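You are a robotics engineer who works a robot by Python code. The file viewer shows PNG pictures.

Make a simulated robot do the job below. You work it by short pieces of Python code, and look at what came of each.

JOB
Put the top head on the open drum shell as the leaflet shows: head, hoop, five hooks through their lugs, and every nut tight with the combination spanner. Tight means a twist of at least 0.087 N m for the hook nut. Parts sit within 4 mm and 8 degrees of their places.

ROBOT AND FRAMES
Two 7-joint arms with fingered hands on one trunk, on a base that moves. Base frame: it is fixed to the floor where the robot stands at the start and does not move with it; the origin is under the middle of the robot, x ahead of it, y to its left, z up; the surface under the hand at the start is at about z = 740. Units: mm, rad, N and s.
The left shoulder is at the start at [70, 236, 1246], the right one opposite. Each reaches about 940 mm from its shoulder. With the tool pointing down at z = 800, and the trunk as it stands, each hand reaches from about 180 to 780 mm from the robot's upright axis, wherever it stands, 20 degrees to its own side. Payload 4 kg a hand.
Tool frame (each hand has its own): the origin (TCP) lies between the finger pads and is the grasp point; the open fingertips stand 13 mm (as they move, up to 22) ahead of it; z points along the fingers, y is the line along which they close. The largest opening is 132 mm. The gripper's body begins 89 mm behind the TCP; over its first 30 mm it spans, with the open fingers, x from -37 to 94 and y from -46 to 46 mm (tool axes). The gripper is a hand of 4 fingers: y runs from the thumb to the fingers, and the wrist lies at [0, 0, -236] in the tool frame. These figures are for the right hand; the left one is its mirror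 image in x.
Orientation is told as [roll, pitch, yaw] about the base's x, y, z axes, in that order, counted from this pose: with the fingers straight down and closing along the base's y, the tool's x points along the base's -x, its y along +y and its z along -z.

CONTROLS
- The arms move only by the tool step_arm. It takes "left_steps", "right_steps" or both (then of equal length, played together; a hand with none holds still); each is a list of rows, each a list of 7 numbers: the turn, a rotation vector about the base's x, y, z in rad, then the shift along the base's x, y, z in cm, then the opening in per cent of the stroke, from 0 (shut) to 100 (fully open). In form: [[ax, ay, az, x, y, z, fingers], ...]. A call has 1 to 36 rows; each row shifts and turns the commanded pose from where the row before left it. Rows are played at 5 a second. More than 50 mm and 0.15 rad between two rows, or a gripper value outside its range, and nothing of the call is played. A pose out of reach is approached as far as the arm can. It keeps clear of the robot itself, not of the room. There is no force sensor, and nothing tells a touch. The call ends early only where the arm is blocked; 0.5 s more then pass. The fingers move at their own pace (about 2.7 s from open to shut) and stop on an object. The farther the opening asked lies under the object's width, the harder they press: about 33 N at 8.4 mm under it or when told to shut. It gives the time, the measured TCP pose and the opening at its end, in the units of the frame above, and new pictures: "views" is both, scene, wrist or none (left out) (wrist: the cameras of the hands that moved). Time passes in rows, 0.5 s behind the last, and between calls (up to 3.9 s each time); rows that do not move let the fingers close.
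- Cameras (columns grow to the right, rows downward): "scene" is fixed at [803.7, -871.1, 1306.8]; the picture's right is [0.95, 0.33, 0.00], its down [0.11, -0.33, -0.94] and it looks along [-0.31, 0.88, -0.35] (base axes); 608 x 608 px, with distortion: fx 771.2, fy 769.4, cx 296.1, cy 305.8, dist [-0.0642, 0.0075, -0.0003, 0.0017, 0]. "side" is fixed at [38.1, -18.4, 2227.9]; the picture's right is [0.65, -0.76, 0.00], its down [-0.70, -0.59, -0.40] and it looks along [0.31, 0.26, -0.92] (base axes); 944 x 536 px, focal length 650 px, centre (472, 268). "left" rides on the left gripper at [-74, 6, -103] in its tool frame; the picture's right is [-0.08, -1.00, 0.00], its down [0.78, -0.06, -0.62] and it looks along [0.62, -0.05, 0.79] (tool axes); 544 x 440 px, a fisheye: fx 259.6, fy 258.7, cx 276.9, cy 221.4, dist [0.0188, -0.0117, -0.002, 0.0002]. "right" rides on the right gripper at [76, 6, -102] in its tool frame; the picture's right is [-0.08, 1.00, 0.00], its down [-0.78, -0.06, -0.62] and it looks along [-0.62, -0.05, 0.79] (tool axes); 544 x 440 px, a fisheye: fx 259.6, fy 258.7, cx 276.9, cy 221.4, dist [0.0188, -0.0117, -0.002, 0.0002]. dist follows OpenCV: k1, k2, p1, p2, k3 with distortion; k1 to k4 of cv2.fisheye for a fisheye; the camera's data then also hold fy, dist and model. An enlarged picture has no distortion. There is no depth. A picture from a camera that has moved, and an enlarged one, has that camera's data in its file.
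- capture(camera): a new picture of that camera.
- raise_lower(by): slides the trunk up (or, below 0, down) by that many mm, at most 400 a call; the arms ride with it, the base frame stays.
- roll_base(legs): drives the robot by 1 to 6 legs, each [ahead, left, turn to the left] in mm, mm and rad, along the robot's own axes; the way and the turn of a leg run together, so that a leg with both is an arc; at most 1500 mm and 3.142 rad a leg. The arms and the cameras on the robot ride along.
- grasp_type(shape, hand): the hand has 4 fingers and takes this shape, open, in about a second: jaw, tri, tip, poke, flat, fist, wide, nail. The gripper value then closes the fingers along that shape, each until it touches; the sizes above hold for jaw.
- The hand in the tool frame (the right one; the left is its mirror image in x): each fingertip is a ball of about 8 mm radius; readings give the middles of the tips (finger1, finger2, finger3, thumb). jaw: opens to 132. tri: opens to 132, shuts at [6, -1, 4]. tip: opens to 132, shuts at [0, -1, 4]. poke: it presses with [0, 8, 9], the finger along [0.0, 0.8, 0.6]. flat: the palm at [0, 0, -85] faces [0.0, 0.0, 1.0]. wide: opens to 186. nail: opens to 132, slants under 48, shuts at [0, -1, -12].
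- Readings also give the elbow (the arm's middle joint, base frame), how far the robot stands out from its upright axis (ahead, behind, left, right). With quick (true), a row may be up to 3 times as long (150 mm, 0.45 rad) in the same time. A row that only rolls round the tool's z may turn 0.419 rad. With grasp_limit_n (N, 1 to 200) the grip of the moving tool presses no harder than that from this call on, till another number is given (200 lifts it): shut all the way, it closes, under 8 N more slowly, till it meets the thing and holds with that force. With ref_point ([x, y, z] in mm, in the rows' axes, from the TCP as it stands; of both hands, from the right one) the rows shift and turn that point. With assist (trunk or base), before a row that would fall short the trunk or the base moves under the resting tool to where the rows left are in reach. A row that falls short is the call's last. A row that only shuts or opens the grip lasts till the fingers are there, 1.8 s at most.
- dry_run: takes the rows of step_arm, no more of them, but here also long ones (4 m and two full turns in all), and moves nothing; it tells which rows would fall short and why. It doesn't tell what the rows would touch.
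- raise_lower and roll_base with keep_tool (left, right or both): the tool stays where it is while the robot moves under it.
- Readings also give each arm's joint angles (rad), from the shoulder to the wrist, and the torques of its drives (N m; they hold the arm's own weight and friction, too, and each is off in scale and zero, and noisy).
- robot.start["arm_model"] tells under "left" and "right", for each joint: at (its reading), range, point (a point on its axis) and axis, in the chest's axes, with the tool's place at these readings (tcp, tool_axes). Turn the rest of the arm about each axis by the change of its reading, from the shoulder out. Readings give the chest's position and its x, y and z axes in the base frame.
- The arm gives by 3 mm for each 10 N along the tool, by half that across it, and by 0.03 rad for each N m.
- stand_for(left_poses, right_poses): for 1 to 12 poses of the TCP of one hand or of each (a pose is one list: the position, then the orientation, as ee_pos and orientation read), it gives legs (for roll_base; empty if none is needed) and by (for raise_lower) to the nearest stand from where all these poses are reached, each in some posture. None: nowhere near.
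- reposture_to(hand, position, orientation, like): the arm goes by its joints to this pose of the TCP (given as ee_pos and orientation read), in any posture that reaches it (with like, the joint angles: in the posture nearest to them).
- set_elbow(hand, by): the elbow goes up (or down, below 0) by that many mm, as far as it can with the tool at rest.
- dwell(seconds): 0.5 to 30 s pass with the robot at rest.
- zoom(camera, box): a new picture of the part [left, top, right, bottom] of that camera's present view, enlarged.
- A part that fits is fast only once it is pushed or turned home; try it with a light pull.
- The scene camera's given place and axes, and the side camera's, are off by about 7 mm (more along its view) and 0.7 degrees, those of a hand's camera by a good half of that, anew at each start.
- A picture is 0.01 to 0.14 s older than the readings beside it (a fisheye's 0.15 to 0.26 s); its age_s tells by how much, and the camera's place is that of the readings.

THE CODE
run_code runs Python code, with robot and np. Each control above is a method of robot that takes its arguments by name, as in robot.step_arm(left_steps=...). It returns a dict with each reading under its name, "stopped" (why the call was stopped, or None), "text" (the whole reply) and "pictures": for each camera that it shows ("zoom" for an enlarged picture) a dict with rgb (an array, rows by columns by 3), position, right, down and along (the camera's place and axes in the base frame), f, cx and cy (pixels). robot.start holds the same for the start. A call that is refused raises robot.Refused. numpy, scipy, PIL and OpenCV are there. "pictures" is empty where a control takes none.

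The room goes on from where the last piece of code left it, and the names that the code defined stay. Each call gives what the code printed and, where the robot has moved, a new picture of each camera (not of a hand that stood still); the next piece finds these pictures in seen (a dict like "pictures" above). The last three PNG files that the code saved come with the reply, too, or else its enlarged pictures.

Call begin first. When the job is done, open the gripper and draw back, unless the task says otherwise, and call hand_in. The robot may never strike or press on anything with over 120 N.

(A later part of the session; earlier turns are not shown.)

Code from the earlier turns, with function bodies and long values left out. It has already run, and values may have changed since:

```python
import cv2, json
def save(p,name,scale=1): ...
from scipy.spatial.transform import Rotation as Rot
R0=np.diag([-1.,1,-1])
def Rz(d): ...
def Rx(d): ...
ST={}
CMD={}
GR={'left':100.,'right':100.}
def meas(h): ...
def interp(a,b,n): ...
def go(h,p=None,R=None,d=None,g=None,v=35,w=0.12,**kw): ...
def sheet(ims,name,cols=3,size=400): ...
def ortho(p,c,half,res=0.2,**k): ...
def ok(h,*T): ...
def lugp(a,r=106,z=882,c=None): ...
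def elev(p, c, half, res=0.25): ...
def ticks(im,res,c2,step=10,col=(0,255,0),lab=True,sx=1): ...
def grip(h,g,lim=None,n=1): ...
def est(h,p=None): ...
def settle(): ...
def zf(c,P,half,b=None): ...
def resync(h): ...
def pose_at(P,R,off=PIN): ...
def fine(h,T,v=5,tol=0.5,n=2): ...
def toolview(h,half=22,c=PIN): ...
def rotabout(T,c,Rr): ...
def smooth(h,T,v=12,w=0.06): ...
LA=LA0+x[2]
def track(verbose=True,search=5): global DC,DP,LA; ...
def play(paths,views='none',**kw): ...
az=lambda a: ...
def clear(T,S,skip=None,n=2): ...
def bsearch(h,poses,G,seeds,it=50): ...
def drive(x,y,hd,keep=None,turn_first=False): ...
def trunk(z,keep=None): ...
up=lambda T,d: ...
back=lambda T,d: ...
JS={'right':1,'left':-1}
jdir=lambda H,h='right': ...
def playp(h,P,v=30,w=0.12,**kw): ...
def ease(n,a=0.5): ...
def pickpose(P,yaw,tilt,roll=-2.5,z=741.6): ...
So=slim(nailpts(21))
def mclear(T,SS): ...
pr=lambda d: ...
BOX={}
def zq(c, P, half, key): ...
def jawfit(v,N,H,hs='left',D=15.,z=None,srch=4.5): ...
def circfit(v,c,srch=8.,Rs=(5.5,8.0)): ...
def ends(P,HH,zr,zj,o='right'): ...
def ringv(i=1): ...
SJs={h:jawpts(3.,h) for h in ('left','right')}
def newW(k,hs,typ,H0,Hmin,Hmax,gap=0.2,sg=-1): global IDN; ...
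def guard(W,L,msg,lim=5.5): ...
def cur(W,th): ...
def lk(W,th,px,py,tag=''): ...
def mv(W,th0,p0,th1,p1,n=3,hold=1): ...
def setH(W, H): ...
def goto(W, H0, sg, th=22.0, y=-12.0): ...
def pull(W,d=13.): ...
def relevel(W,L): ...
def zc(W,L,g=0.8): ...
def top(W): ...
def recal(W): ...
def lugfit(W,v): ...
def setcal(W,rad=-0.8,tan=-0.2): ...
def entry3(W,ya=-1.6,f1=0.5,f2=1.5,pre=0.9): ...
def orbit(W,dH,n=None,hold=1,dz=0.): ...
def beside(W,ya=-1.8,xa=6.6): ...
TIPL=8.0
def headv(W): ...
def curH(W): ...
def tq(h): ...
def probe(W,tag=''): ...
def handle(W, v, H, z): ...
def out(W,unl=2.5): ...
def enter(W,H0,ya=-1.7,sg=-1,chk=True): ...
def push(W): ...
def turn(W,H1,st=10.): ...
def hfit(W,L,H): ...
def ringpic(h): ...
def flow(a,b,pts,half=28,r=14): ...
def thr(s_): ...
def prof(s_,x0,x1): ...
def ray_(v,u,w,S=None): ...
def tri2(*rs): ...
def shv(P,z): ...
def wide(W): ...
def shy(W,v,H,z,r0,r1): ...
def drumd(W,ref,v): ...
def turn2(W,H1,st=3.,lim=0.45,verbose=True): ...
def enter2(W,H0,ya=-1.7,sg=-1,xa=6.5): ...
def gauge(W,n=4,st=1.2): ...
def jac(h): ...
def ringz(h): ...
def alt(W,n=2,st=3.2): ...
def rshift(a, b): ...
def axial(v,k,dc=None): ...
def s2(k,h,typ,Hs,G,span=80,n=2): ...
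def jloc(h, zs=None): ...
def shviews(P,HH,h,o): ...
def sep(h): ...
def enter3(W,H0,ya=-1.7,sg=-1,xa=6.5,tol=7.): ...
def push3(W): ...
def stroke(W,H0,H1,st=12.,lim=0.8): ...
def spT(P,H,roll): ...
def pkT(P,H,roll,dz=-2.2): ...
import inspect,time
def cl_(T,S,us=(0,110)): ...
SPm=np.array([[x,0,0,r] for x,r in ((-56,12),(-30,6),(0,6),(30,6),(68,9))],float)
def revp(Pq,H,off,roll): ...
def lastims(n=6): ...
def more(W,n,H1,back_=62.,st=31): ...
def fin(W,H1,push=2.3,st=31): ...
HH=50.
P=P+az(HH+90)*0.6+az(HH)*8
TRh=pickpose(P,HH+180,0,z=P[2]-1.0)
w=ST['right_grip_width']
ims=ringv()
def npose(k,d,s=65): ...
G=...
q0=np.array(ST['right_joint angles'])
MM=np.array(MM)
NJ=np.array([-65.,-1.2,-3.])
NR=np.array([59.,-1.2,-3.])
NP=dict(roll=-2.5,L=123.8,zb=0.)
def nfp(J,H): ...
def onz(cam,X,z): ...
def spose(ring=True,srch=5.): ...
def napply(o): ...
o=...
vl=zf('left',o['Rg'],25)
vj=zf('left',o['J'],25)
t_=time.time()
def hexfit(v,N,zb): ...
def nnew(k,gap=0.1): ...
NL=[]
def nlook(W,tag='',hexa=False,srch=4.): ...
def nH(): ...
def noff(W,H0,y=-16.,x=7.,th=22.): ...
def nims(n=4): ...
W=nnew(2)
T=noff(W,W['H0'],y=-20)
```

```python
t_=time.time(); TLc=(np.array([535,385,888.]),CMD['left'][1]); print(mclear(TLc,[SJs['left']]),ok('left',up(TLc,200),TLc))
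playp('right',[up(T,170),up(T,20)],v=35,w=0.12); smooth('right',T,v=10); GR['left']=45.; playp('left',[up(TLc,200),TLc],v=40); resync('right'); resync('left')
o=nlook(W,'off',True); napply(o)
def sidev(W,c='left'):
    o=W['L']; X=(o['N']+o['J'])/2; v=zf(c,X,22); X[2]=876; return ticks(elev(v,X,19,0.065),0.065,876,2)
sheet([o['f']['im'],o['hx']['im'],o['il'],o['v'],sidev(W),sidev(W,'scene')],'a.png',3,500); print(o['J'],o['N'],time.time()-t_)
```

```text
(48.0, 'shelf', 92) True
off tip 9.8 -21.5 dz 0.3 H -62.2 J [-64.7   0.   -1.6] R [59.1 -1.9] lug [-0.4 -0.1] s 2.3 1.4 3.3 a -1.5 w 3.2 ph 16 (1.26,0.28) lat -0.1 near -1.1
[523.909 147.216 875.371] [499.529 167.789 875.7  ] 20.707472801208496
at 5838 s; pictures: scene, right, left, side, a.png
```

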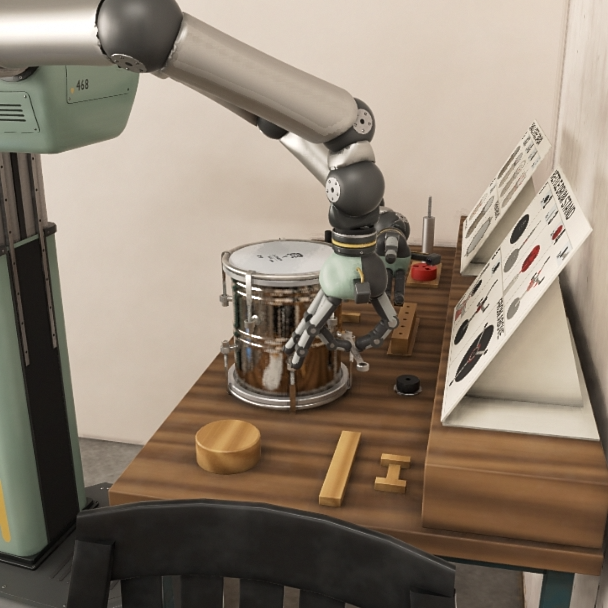

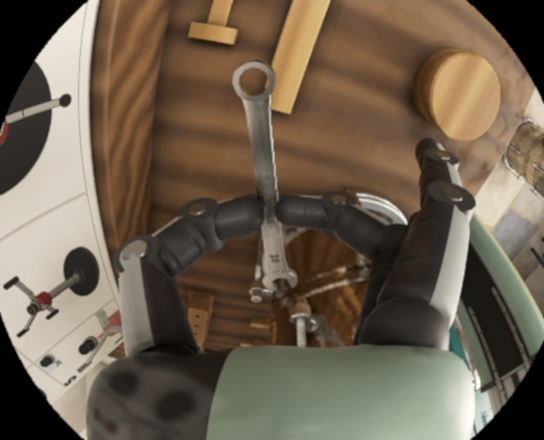

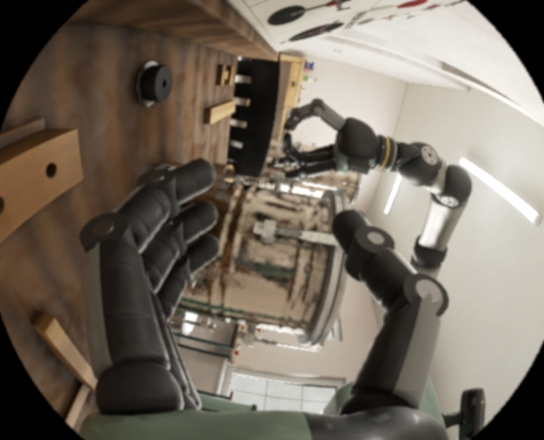

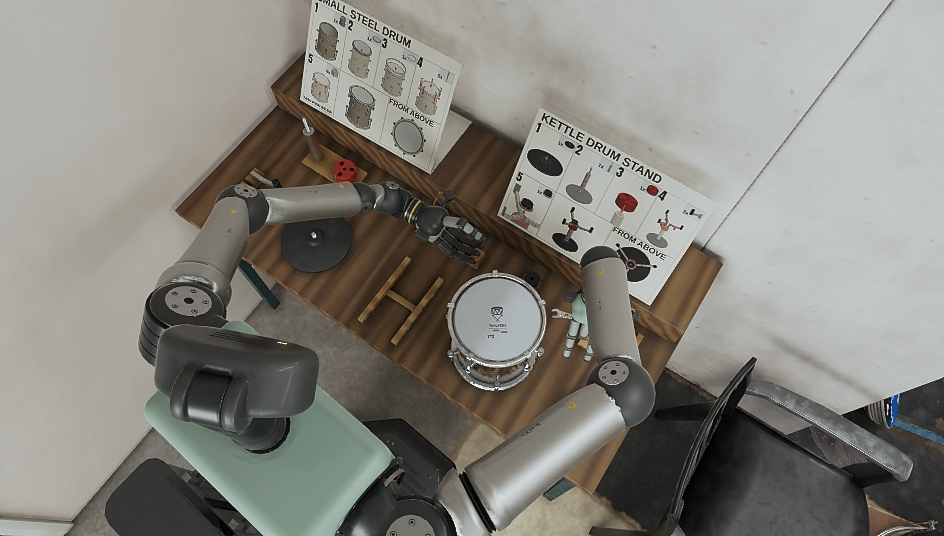

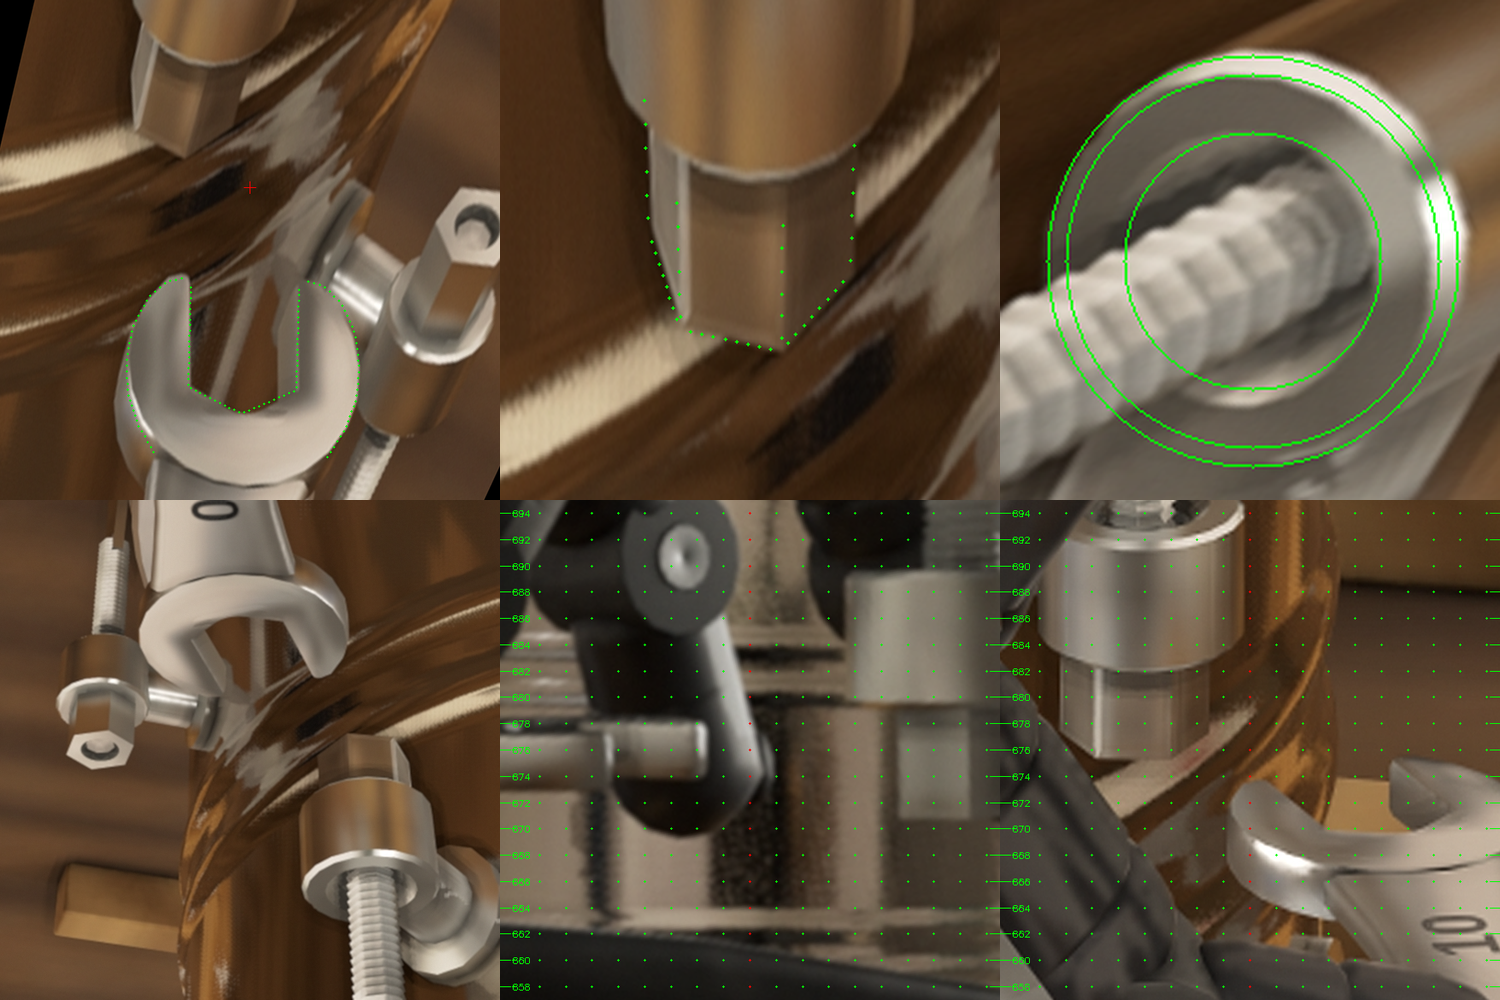

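```python
def nax(W): ey=jdir(W['H0'],'right'); return W['sg']*(Rz(-90)@ey),ey
def nmv(W,dx,dy,dz=0.,n=2):
    ex,ey=nax(W); T=CMD['right']; d=ex*dx+ey*dy+[0,0,dz]; play({'right':[(T[0]+d*s,T[1]) for s in ease(n,0.4)]})
def ngoto(W,H0,y=-13.):
    resync('right'); W['H0']=H0; Te=noff(W,H0,y); T=CMD['right']; c=T[0]+T[1]@NJ; ce=Te[0]+Te[1]@NJ; N=W['N0']*[1,1,0]; Hb=H0+W['sg']*22; Ha=Hb+(nH()-Hb+180)%360-180; r0=c-N; r1=ce-N
    a0=np.degrees(np.arctan2(r0[1],r0[0])); da=(np.degrees(np.arctan2(r1[1],r1[0]))-a0+180)%360-180; n=max(3,int(np.ceil(abs(Hb-Ha)/5.5)),int(np.linalg.norm(ce-c)/6))
    play({'right':[nfp(N+az(a0+da*s)*(np.hypot(*r0[:2])*(1-s)+np.hypot(*r1[:2])*s)+[0,0,r0[2]*(1-s)+r1[2]*s],Ha+(Hb-Ha)*s) for s in ease(n,0.3)]+[Te]})
def nguard(o,fs=1.1):
    if o['f']['s']<fs or o['sl']<0.8 or o['sr']<1.5 or abs(o['dz'])>4.5 or not 1.5<ST['right_grip_width']<5.5 or np.abs(o['Jt']-NJ).max()>5: sheet([o['f']['im'],o['il'],o['imr'],o['v']],'c.png',2,500); raise RuntimeError('guard')
def nbeside(W,H0,xa=6.4,ya=-1.6,tol=9.):
    ngoto(W,H0); o=nlook(W,'off',True); nguard(o); x=o['hx']; d=(x['caz']+14.6*JS['right']-H0+30)%60-30; W['dH']=0.
    if x['s']>0.75 and x['mg']>0.08:
        if abs(d)>tol: print('phase differs',d); W['dH']=d; return 'phase'
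        W['dH']=d*0.8; W['cal']=W['cal']+0.4*(x['lat']*x['ex']+x['near']*x['u'])
    napply(o); W['H0']+=W['dH']; ex,ey=nax(W); tp=np.array([(o['tw']-o['N'])@ex,(o['tw']-o['N'])@ey]); nmv(W,xa+0.7-tp[0],-4.6-tp[1],o['dz'],4)
    for i in range(5):
        o=nlook(W,'beside'); nguard(o); tx,ty=o['tip']
        if tx>5.3 and abs(o['dz'])<1.0 and ya-0.8<ty<ya+0.7: return 'ok'
        yt=ya if (tx>5.6 and abs(o['dz'])<1.6) or ty>ya else min(ty,-4.6); nmv(W,0.7*(xa-tx),0.95*(yt-ty),0.7*o['dz'])
    return 'beside'
def nsquare(W,ya=-1.6,xc=4.7):
    o=W['L']; tx,ty=o['tip']; ex,ey=nax(W); T=CMD['right']; tw=T[0]+T[1]@(o['R'].T@(o['tw']-o['t'])); d=ex*(xc-tx)+ey*0.7*(ya-ty)+[0,0,0.5*o['dz']]; dH=(W['H0']-o['H']+180)%360-180
    T1=(T[0]+d,T[1]); Pp=[(T[0]+d*s,T[1]) for s in (0.5,1,1)]+[rotabout(T1,tw+d,Rz(dH*s)) for s in ease(6,0.4)]; play({'right':Pp}); o=nlook(W,'sq'); nguard(o); return o
def npush(W):
    o=W['L']; tx,ty=o['tip']; bad=0
    for i in range(6):
        st=2.2 if ty<0 and not bad else 1.3 if bad else min(3.0,6.8-ty); nmv(W,0.45 if i==0 else 0.,st,0.4*float(np.clip(o['dz'],-2,2))); t0=ty; o=nlook(W,'in'); nguard(o,0.7); tx,ty=o['tip']
        if ty-t0<0.35*st:
            bad+=1
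            if bad>1: nmv(W,0,-2.); return 'shallow' if ty>1.5 else 'blocked'
        else:
            bad=0
            if ty>3.2: break
    if ty<6.5: nmv(W,0,min(7.0-ty,3.2),0.4*float(np.clip(o['dz'],-2,2)))
    return 'ok'
t_=time.time(); x=o['hx']; W['cal']=W['cal']+x['lat']*x['ex']+x['near']*x['u']; W['sg']=1; W['gap']=0.25; print(clear(nfp(lugp(LA[2],105.5,875.6),301.4),So),mclear(nfp(lugp(LA[2],105.5,875.6),378),[So]))
r=nbeside(W,301.4); print(r); a_=sidev(W)
if r=='ok': nsquare(W)
sheet([i for o in NL[-3:] for i in (o['f']['im'],o['v'])]+[a_,sidev(W)],'a.png',4,380); print(time.time()-t_)
```

```text
[(10.9, 'hook2', 83), (14.9, 'hoop', 85)] (11.1, 'hook2', 85)
off tip 7.1 -13.1 dz 0.0 H -36.4 J [-64.6  -0.1  -1.7] R [59.2 -2.2] lug [-0.3  0.7] s 2.1 1.4 2.8 a -0.5 w 3.2 ph 16 (1.22,0.18) lat -0.1 near -0.4
beside tip 5.8 -5.1 dz 0.9 H -36.4 J [-64.6  -0.2  -1.2] R [59.2 -2.2] lug [-0.3  1.3] s 2.1 1.5 3.0 a -1.5 w 3.2 
beside tip 7.2 -1.5 dz -0.3 H -36.4 J [-64.7  -0.2  -1.4] R [59.  -2.2] lug [0.1 0.2] s 1.9 1.5 3.0 a -3.0 w 3.2 
ok
sq tip 5.2 -2.5 dz 2.7 H -58.2 J [-64.8   0.1   0.5] R [58.9 -2.3] lug [-0.8  0.5] s 1.5 1.5 3.4 a -3.5 w 2.5 
37.086835622787476
at 5845 s; pictures: scene, right, side, a.png
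```

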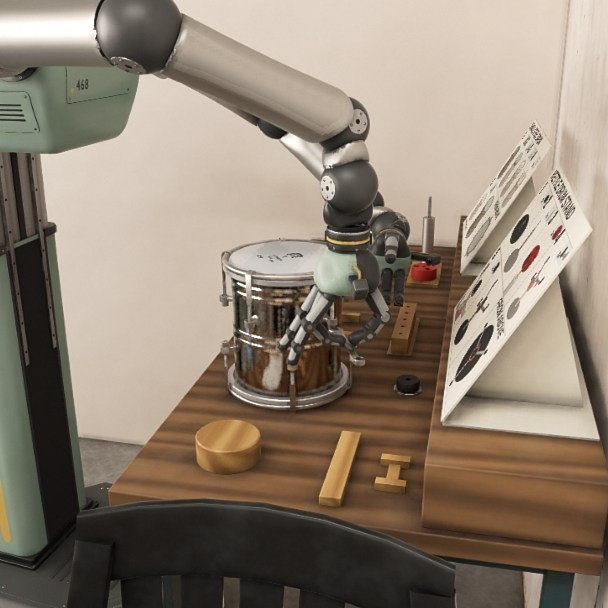

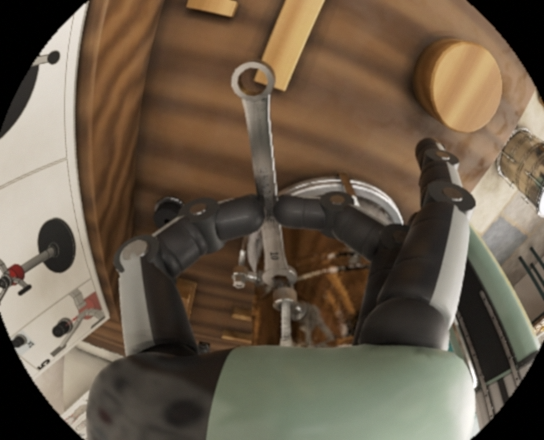

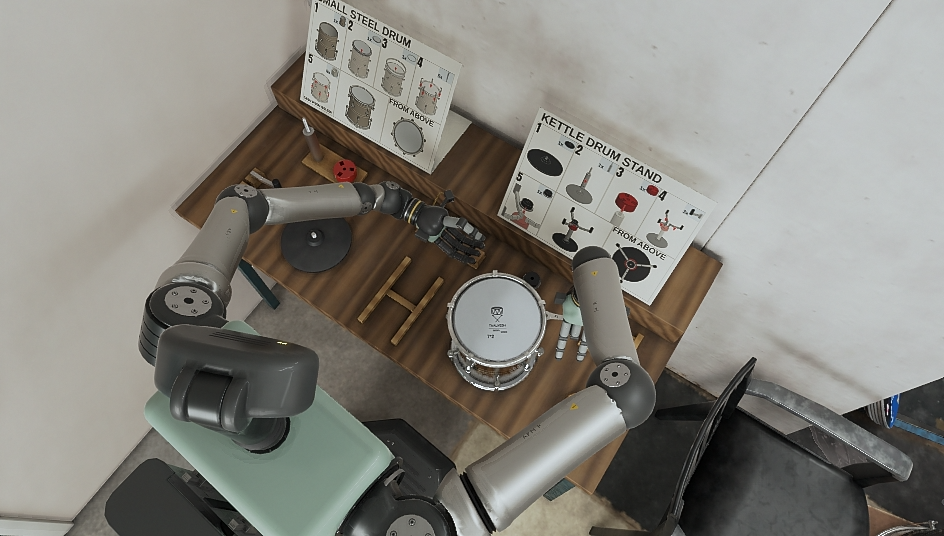

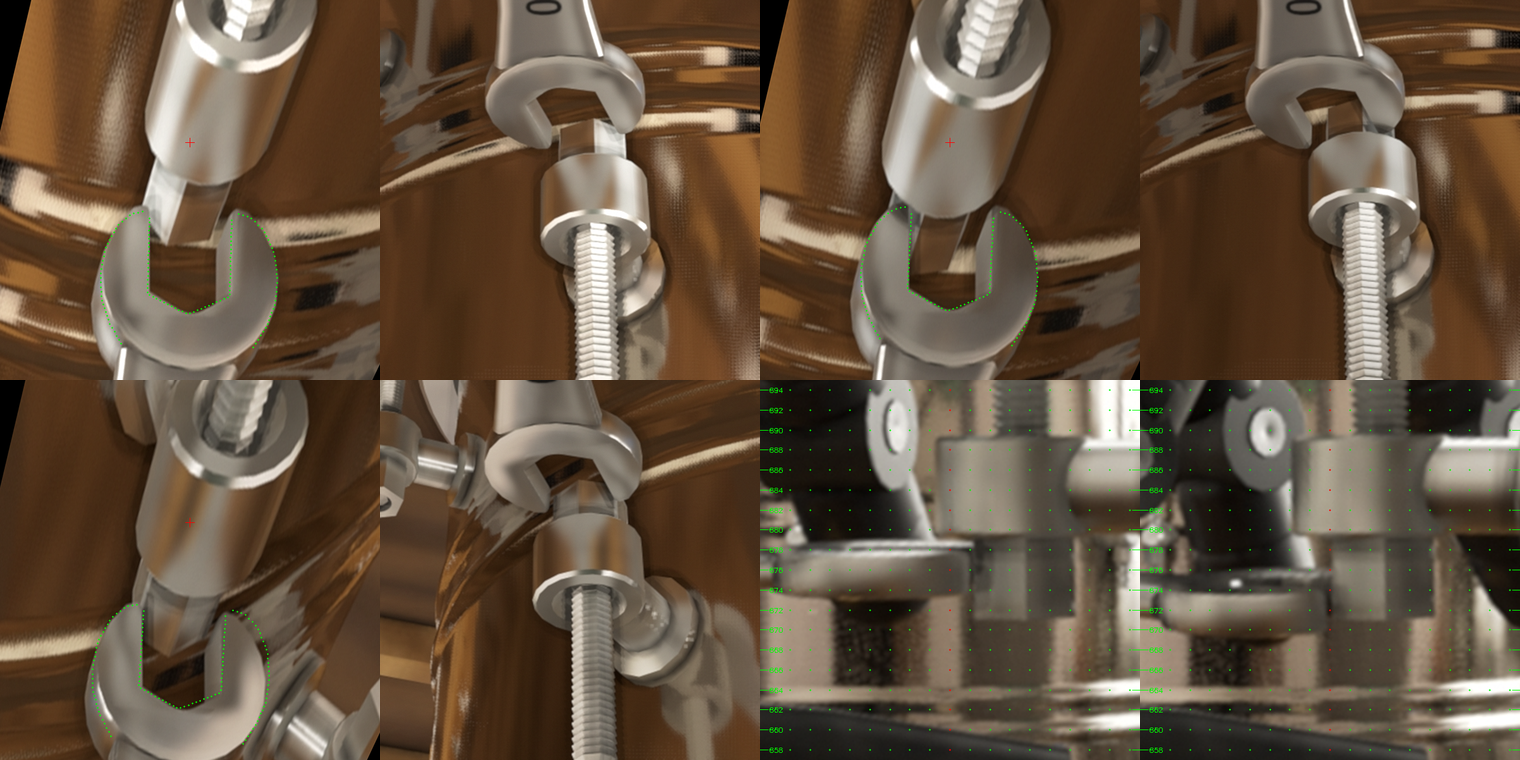

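```python
t_=time.time(); nmv(W,0,0,2.2); o=nlook(W,'sq'); r=npush(W); print(r); o=nlook(W,'end')
sheet([i for o in NL[-3:] for i in (o['f']['im'],o['v'])]+[sidev(W),toolview('right',22,(0,0,0))],'a.png',4,380); print(time.time()-t_)
```

```text
sq tip 5.7 -1.6 dz 2.2 H -58.6 J [-64.8  -0.7   1.6] R [58.9 -2.2] lug [-0.1 -0.2] s 1.4 1.5 3.1 a 0.5 w 2.5 
in tip 5.8 -5.2 dz -7.9 H -61.4 J [-62.4  -1.2  -5.9] R [61.3  3.4] lug [-1.8  2.9] s 0.8 1.4 0.6 a -5.5 w 0.0 
Traceback (most recent call last):
  File "code752", line 1, in <module>
    t_=time.time(); nmv(W,0,0,2.2); o=nlook(W,'sq'); r=npush(W); print(r); o=nlook(W,'end')
                                                       ~~~~~^^^
  File "code751", line 27, in npush
    st=2.2 if ty<0 and not bad else 1.3 if bad else min(3.0,6.8-ty); nmv(W,0.45 if i==0 else 0.,st,0.4*float(np.clip(o['dz'],-2,2))); t0=ty; o=nlook(W,'in'); nguard(o,0.7); tx,ty=o['tip']
                                                                                                                                                              ~~~~~~^^^^^^^
  File "code751", line 9, in nguard
    if o['f']['s']<fs or o['sl']<0.8 or o['sr']<1.5 or abs(o['dz'])>4.5 or not 1.5<ST['right_grip_width']<5.5 or np.abs(o['Jt']-NJ).max()>5: sheet([o['f']['im'],o['il'],o['imr'],o['v']],'c.png',2,500); raise RuntimeError('guard')
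                                                                                                                                                                                                          ^^^^^^^^^^^^^^^^^^^^^^^^^^^
RuntimeError: guard
at 5848 s; pictures: scene, side, c.png
```

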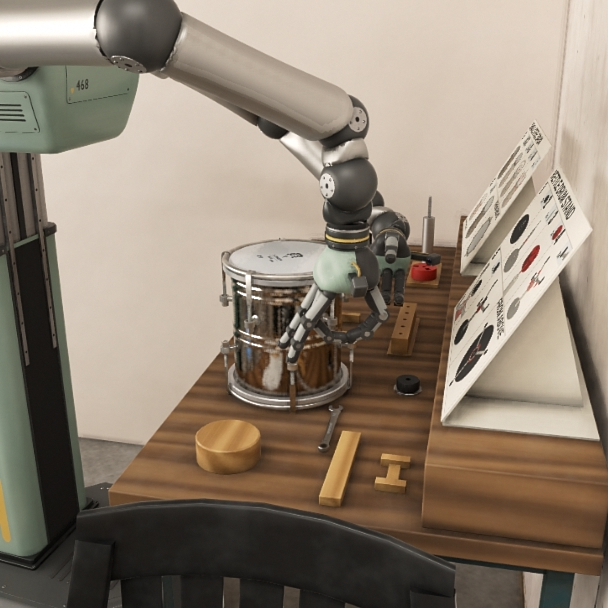

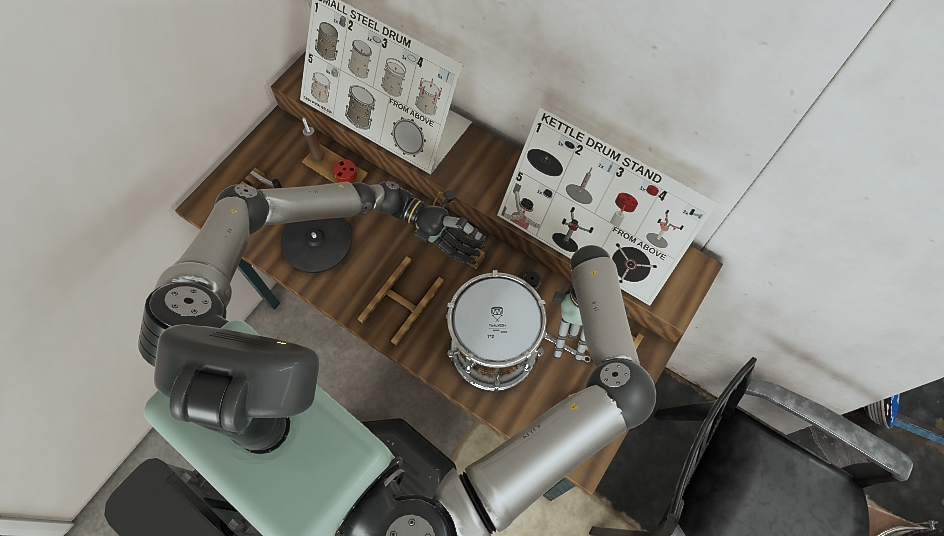

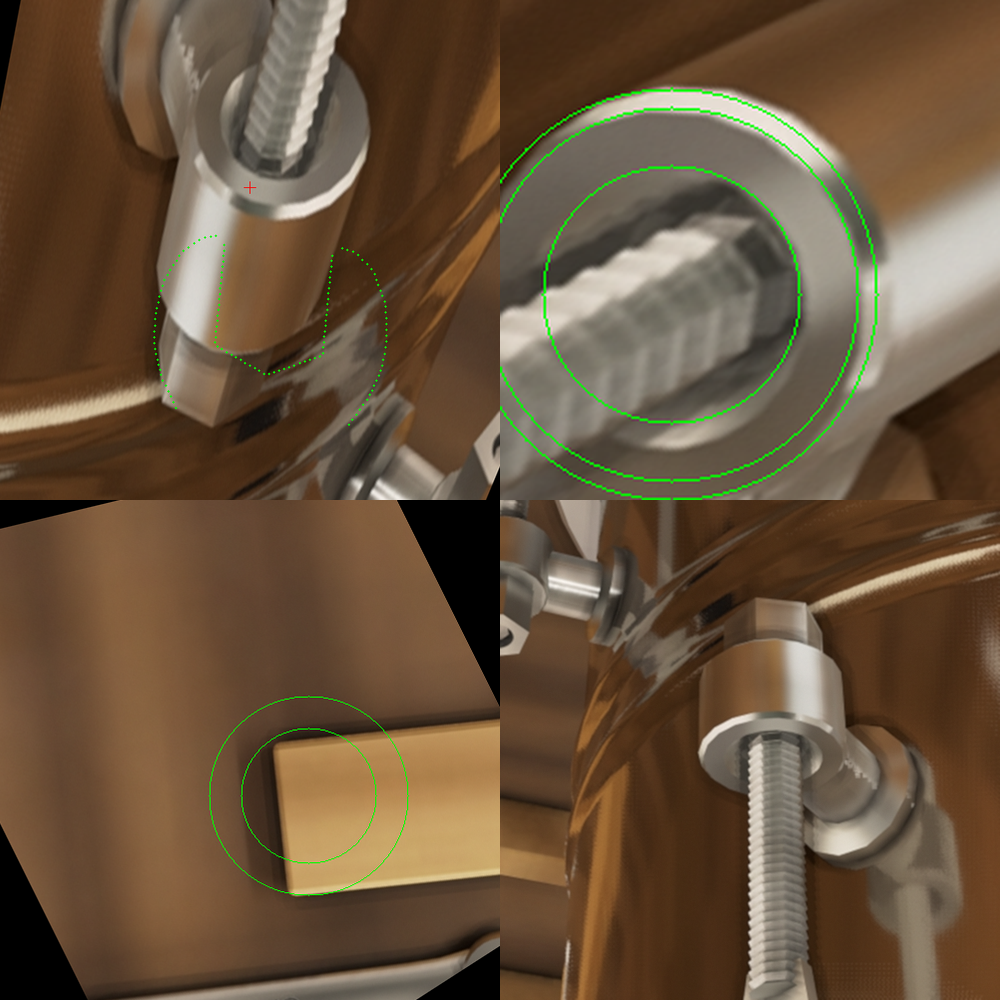

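```python
t_=time.time(); GR['right']=14.; Tq=pickpose([518,62],98,0,z=850.); print(mclear(Tq,[So])); playp('right',[(CMD['right'][0]+az(301)*15,CMD['right'][1]),Tq],v=20,w=0.1); resync('right'); track()
def tv(c): c=np.r_[c[:2],745.]; v=zf('right',c,85); im=ortho(v,c,90,0.25); save(im,'a.png'); return c
c=tv([515,65.]); print(time.time()-t_)
```

```text
(35.0, 'hoop', 85)
drum [408.586 221.372  -1.767] change [ 0.033 -0.024 -0.003] res 0.06 [0.88, 0.76, 0.95]
6.462692499160767
at 5850 s; pictures: scene, right, side, a.png
```

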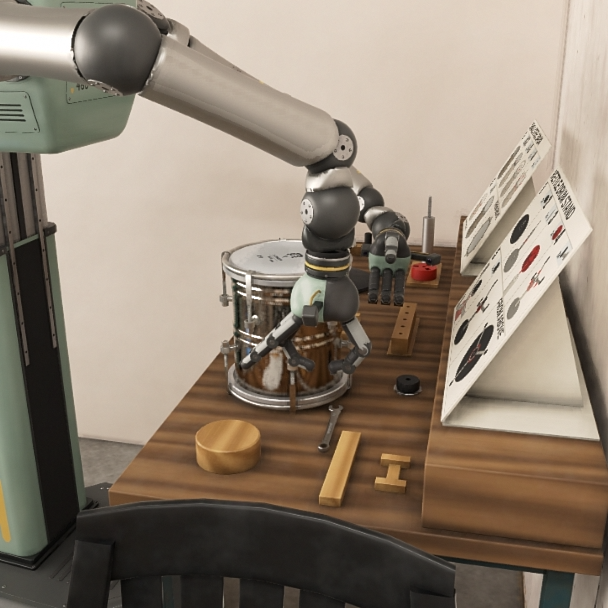

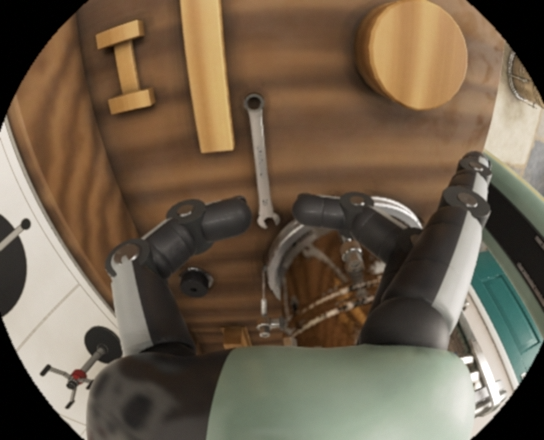

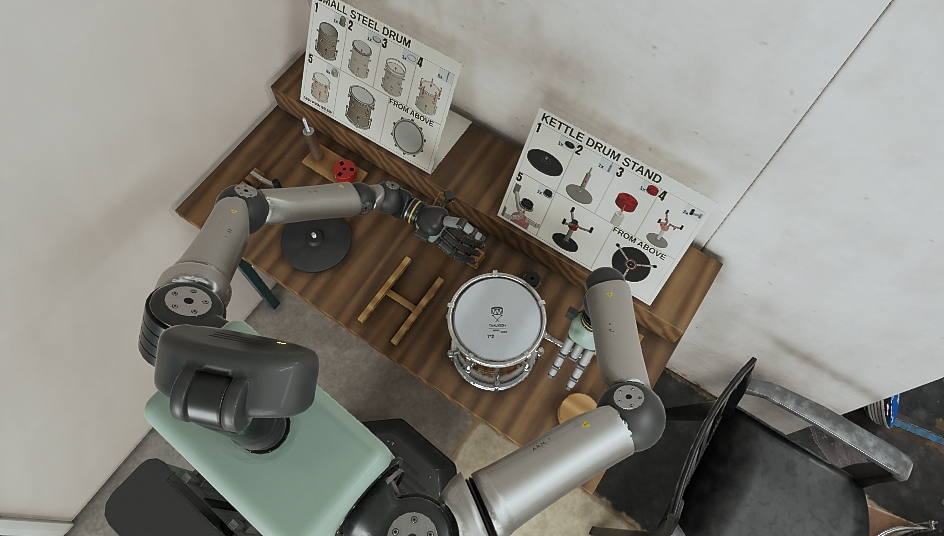

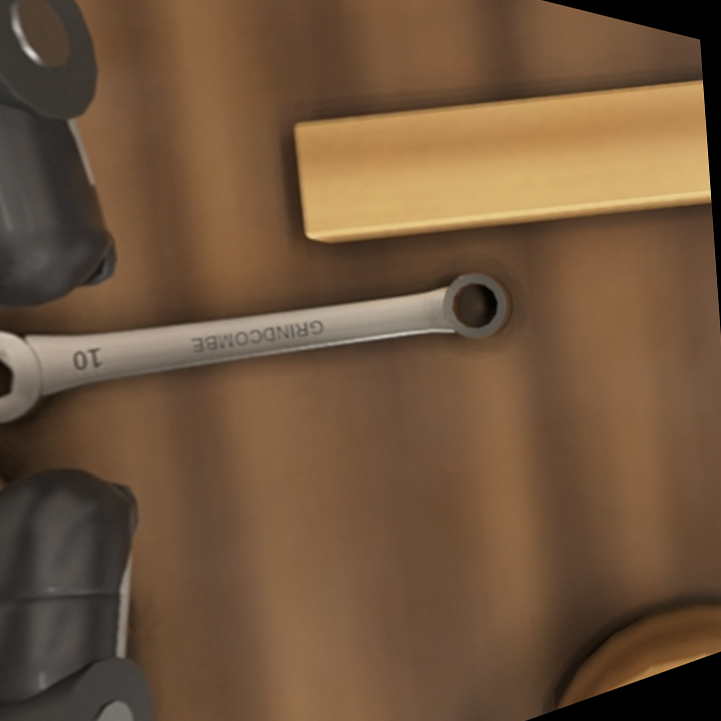

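```python
t_=time.time(); Rg=np.array([528.8,35.8,742.]); print([(s,cl_(pickpose(Rg-az(277.4)*(124-s),97.4,0),So,(0,30,60,100))) for s in (58,62,66,70,74)])
for s in (62,66,70,74):
    B=pickpose(Rg-az(277.4)*(124-s),97.4,0)
    if cl_(B,So,(0,30,60,100))[0]>0.5: break
else: raise RuntimeError('no room')
playp('right',[up(B,105),up(B,8)],v=22); print(s,fine('right',B,v=4,n=1)); a_=toolview('right',22,(0,0,0))
grip('right',0,5,n=3); settle(); go('right',d=[0,0,6],v=3); settle(); NJ[:]=[-s,-1.2,-2]; NR[:]=[124-s,-1.2,-3.5]; BOX.clear(); ims=[a_]
for lim in (5,12,30):
    grip('right',0,lim,n=5); o=spose(srch=6); print(lim,ST['right_grip_width'],o['Jt'].round(1),o['Rt'].round(1),pr(o['f']),np.array(ST['right_fingertips'])[[1,3]].tolist()); ims.append(zf('scene',CMD['right'][0],22))
sheet(ims,'a.png',4,380); print(time.time()-t_)
```

```text
[(58, (-10.8, 'low1', 34)), (62, (-6.8, 'low1', 34)), (66, (-2.9, 'low1', 34)), (70, (1.1, 'low1', 34)), (74, (-0.9, 'board', 2))]
70 [ 1.021 -1.054  0.542]
5 3.9 [-71.7   1.1  -2.8] [52.1 -2.6 -3.6] {'lat': 1.44, 'dep': -3.36, 'ang': 3.5, 's': 2.76} [[0.0, 9.2, -10.2], [-0.1, -12.8, -12.3]]
12 3.3 [-71.4   0.7  -2.3] [52.3 -3.  -3.6] {'lat': 1.28, 'dep': -2.4, 'ang': 2.0, 's': 3.25} [[0.7, 9.8, -9.3], [-0.1, -12.8, -12.3]]
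30 2.6 [-71.5  -0.2  -2.1] [52.3 -4.1 -3.6] {'lat': 0.48, 'dep': -1.84, 'ang': -3.0, 's': 2.18} [[0.1, 7.6, -11.0], [0.0, -13.9, -11.0]]
36.45342183113098
at 5862 s; pictures: scene, right, side, a.png
```

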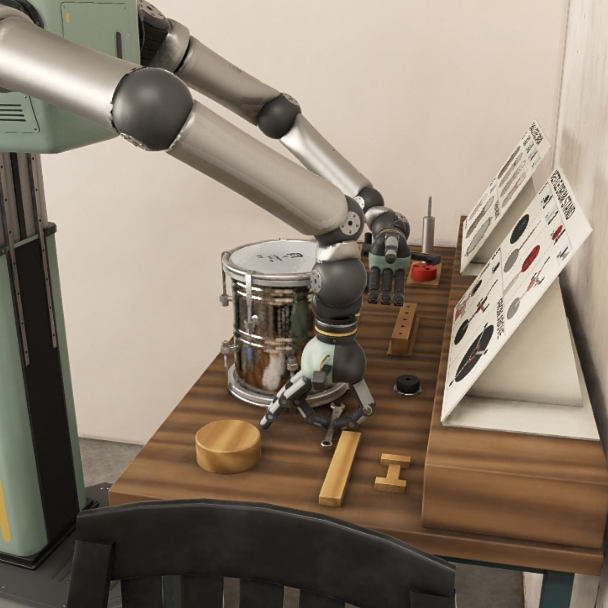

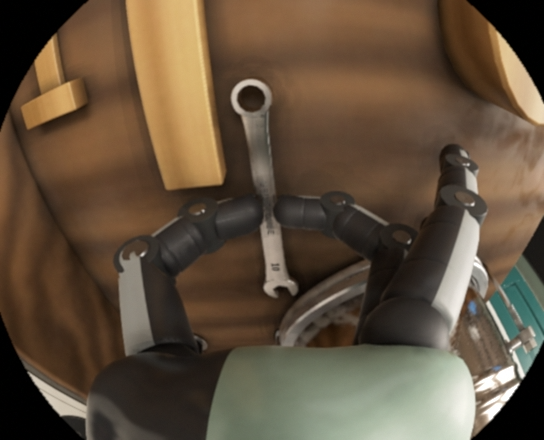

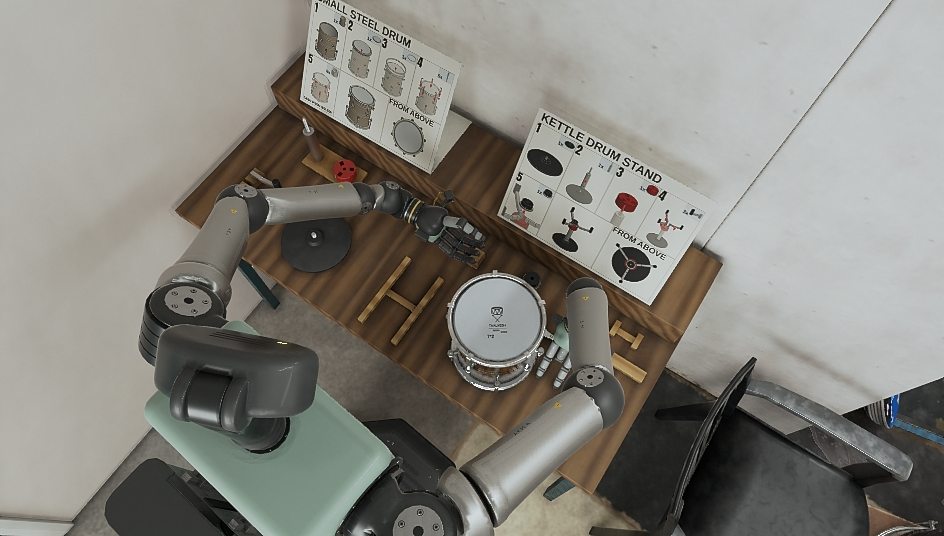

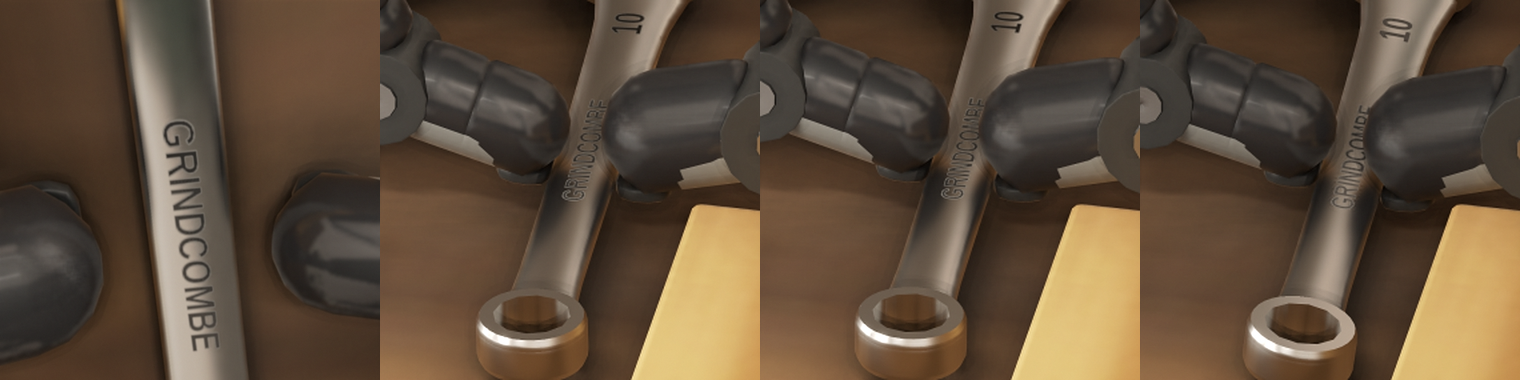

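```python
t_=time.time(); napply(o); NP['roll']=4.; BOX.clear(); W=nnew(2,0.25); W['sg']=1; W['cal']=-1.7*az(LA[2]); W['H0']=301.4; T=noff(W,301.4,y=-16)
playp('right',[(CMD['right'][0]+[0,-8,40],CMD['right'][1]),(CMD['right'][0]+[15,-8,125],CMD['right'][1]),(T[0]+az(323)*10,T[1])],v=22,w=0.09); smooth('right',T,v=6); resync('right')
o=nlook(W,'off',True); napply(o); v=zf('left',o['J'],16); print(v['position'],o['J'])
sheet([o['f']['im'],o['hx']['im'],ticks(elev(v,o['J'],14,0.05),0.05,o['J'][2],1)],'a.png',3,500); print(time.time()-t_)
```

```text
off tip 6.7 -17.9 dz 1.2 H -37.3 J [-71.3   1.3  -1.1] R [52.4 -2. ] lug [1.  0.6] s 1.2 1.5 2.4 a 3.0 w 1.4 ph 20 (1.40,0.24) lat 0.3 near -0.6
[594.223 498.359 886.983] [523.041 153.375 874.343]
16.765129327774048
at 5868 s; pictures: scene, right, side, a.png
```

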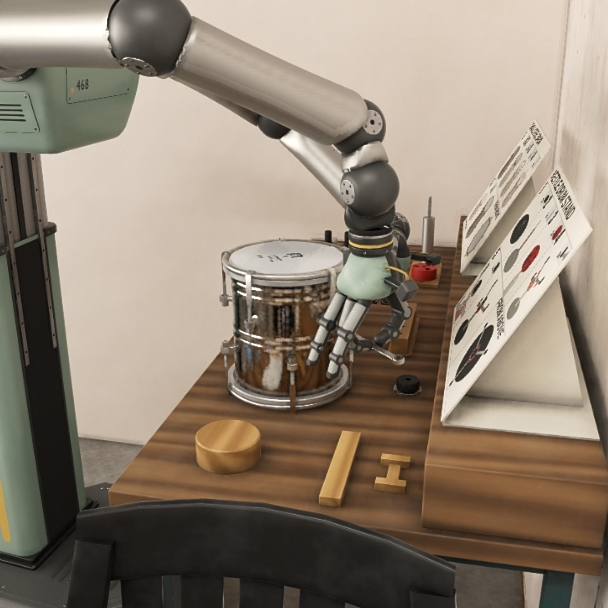

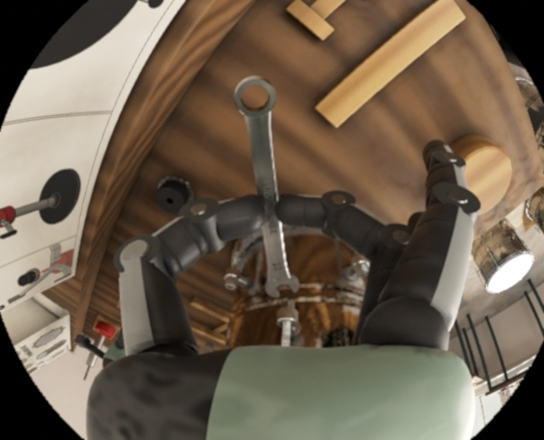

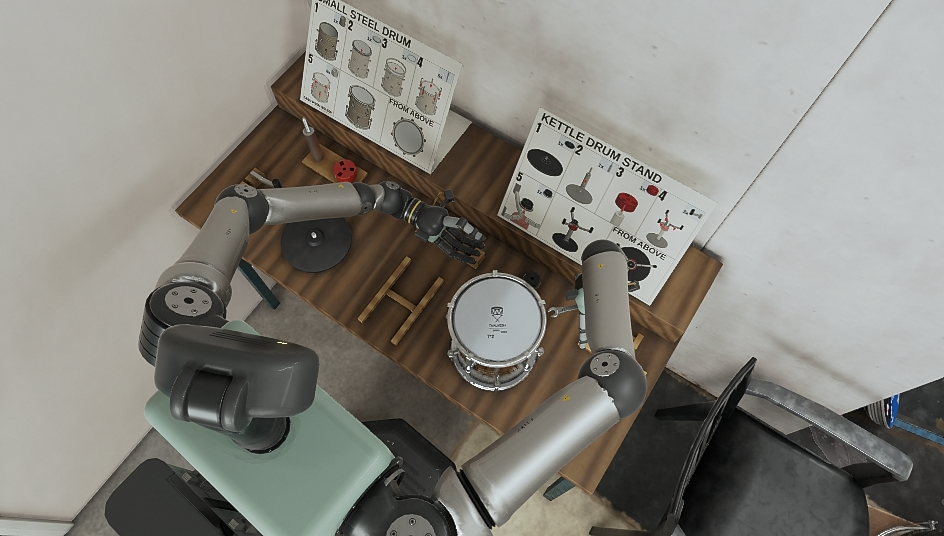

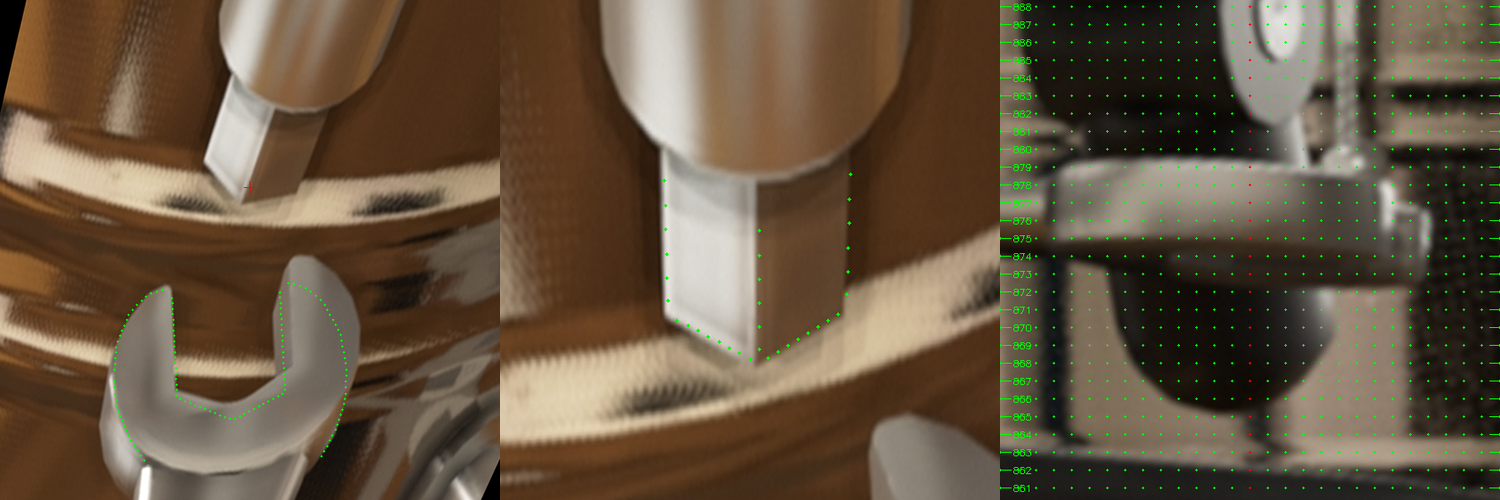

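```python
t_=time.time(); grip('right',0,6,n=1); cands=[(cl_(pickpose([x,y],H+180,0),So,(0,40,90,130))[0],cl_((np.array([x,y,743.])-az(H)*14,Rz(H)),SPm,(0,))[0],x,y,H) for x in (565,575,585) for y in (105,115,125) for H in (315,323,330)]
c1,c2,x,y,H=max(cands,key=lambda c:min(c[:2])); print(c1,c2,x,y,H); assert min(c1,c2)>3; PK=(x,y,H)
B=pickpose([x,y],H+180,0,z=744.); playp('right',[(np.r_[B[0][:2],CMD['right'][0][2]],B[1]),up(B,20)],v=25,w=0.08); smooth('right',B,v=8); print(ST['right_grip_width']); grip('right',14); smooth('right',up(B,32),v=14); resync('right')
def tfind(P,H):
    P=np.r_[P[:2],743.]; RG,Jm,Hm,ims=ends(P,H,744.2,742.9); return RG,Jm,Hm,ims
def tpick(RG,Hm,s=66,lim=6):
    B=pickpose(RG-az(Hm)*(124-s),Hm+180,0); c=cl_(B,So,(0,30)); print('clear',c); assert c[0]>0; smooth('right',up(B,7),v=14); fine('right',B,v=4,n=1); grip('right',0,lim,n=3); settle(); go('right',d=[0,0,14],v=6); settle(); w=ST['right_grip_width']; print('w',w); assert 2<w<5
    NJ[:]=[-s,-0.5,-2]; NR[:]=[124-s,-2,-3.5]; BOX.clear(); o=spose(srch=6); napply(o); print(NJ,NR,pr(o['f'])); return o
RG,Jm,Hm,ims=tfind(np.array([x,y,743.])-az(H)*15,H)
if abs(np.linalg.norm(RG-Jm)-124)<3: o=tpick(RG,Hm); ims.append(o['f']['im'])
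sheet(ims,'a.png',3,450); print(time.time()-t_)
```

```text
8.6 10.0 575 125 315
2.5
ring [612.237  87.683 744.2  ] 3.75 jaw [522.341 172.285 742.9  ] {'lat': 3.76, 'dep': -0.64, 'ang': 2.0, 's': 2.98} len 123.5 H -43.3
clear (11.4, 'board', 19)
w 4.3
[-66.665   0.176  -3.657] [57.106 -2.475 -2.437] {'lat': -0.24, 'dep': -2.96, 'ang': 2.0, 's': 1.34}
33.65861511230469
at 5885 s; pictures: scene, right, side, a.png
```

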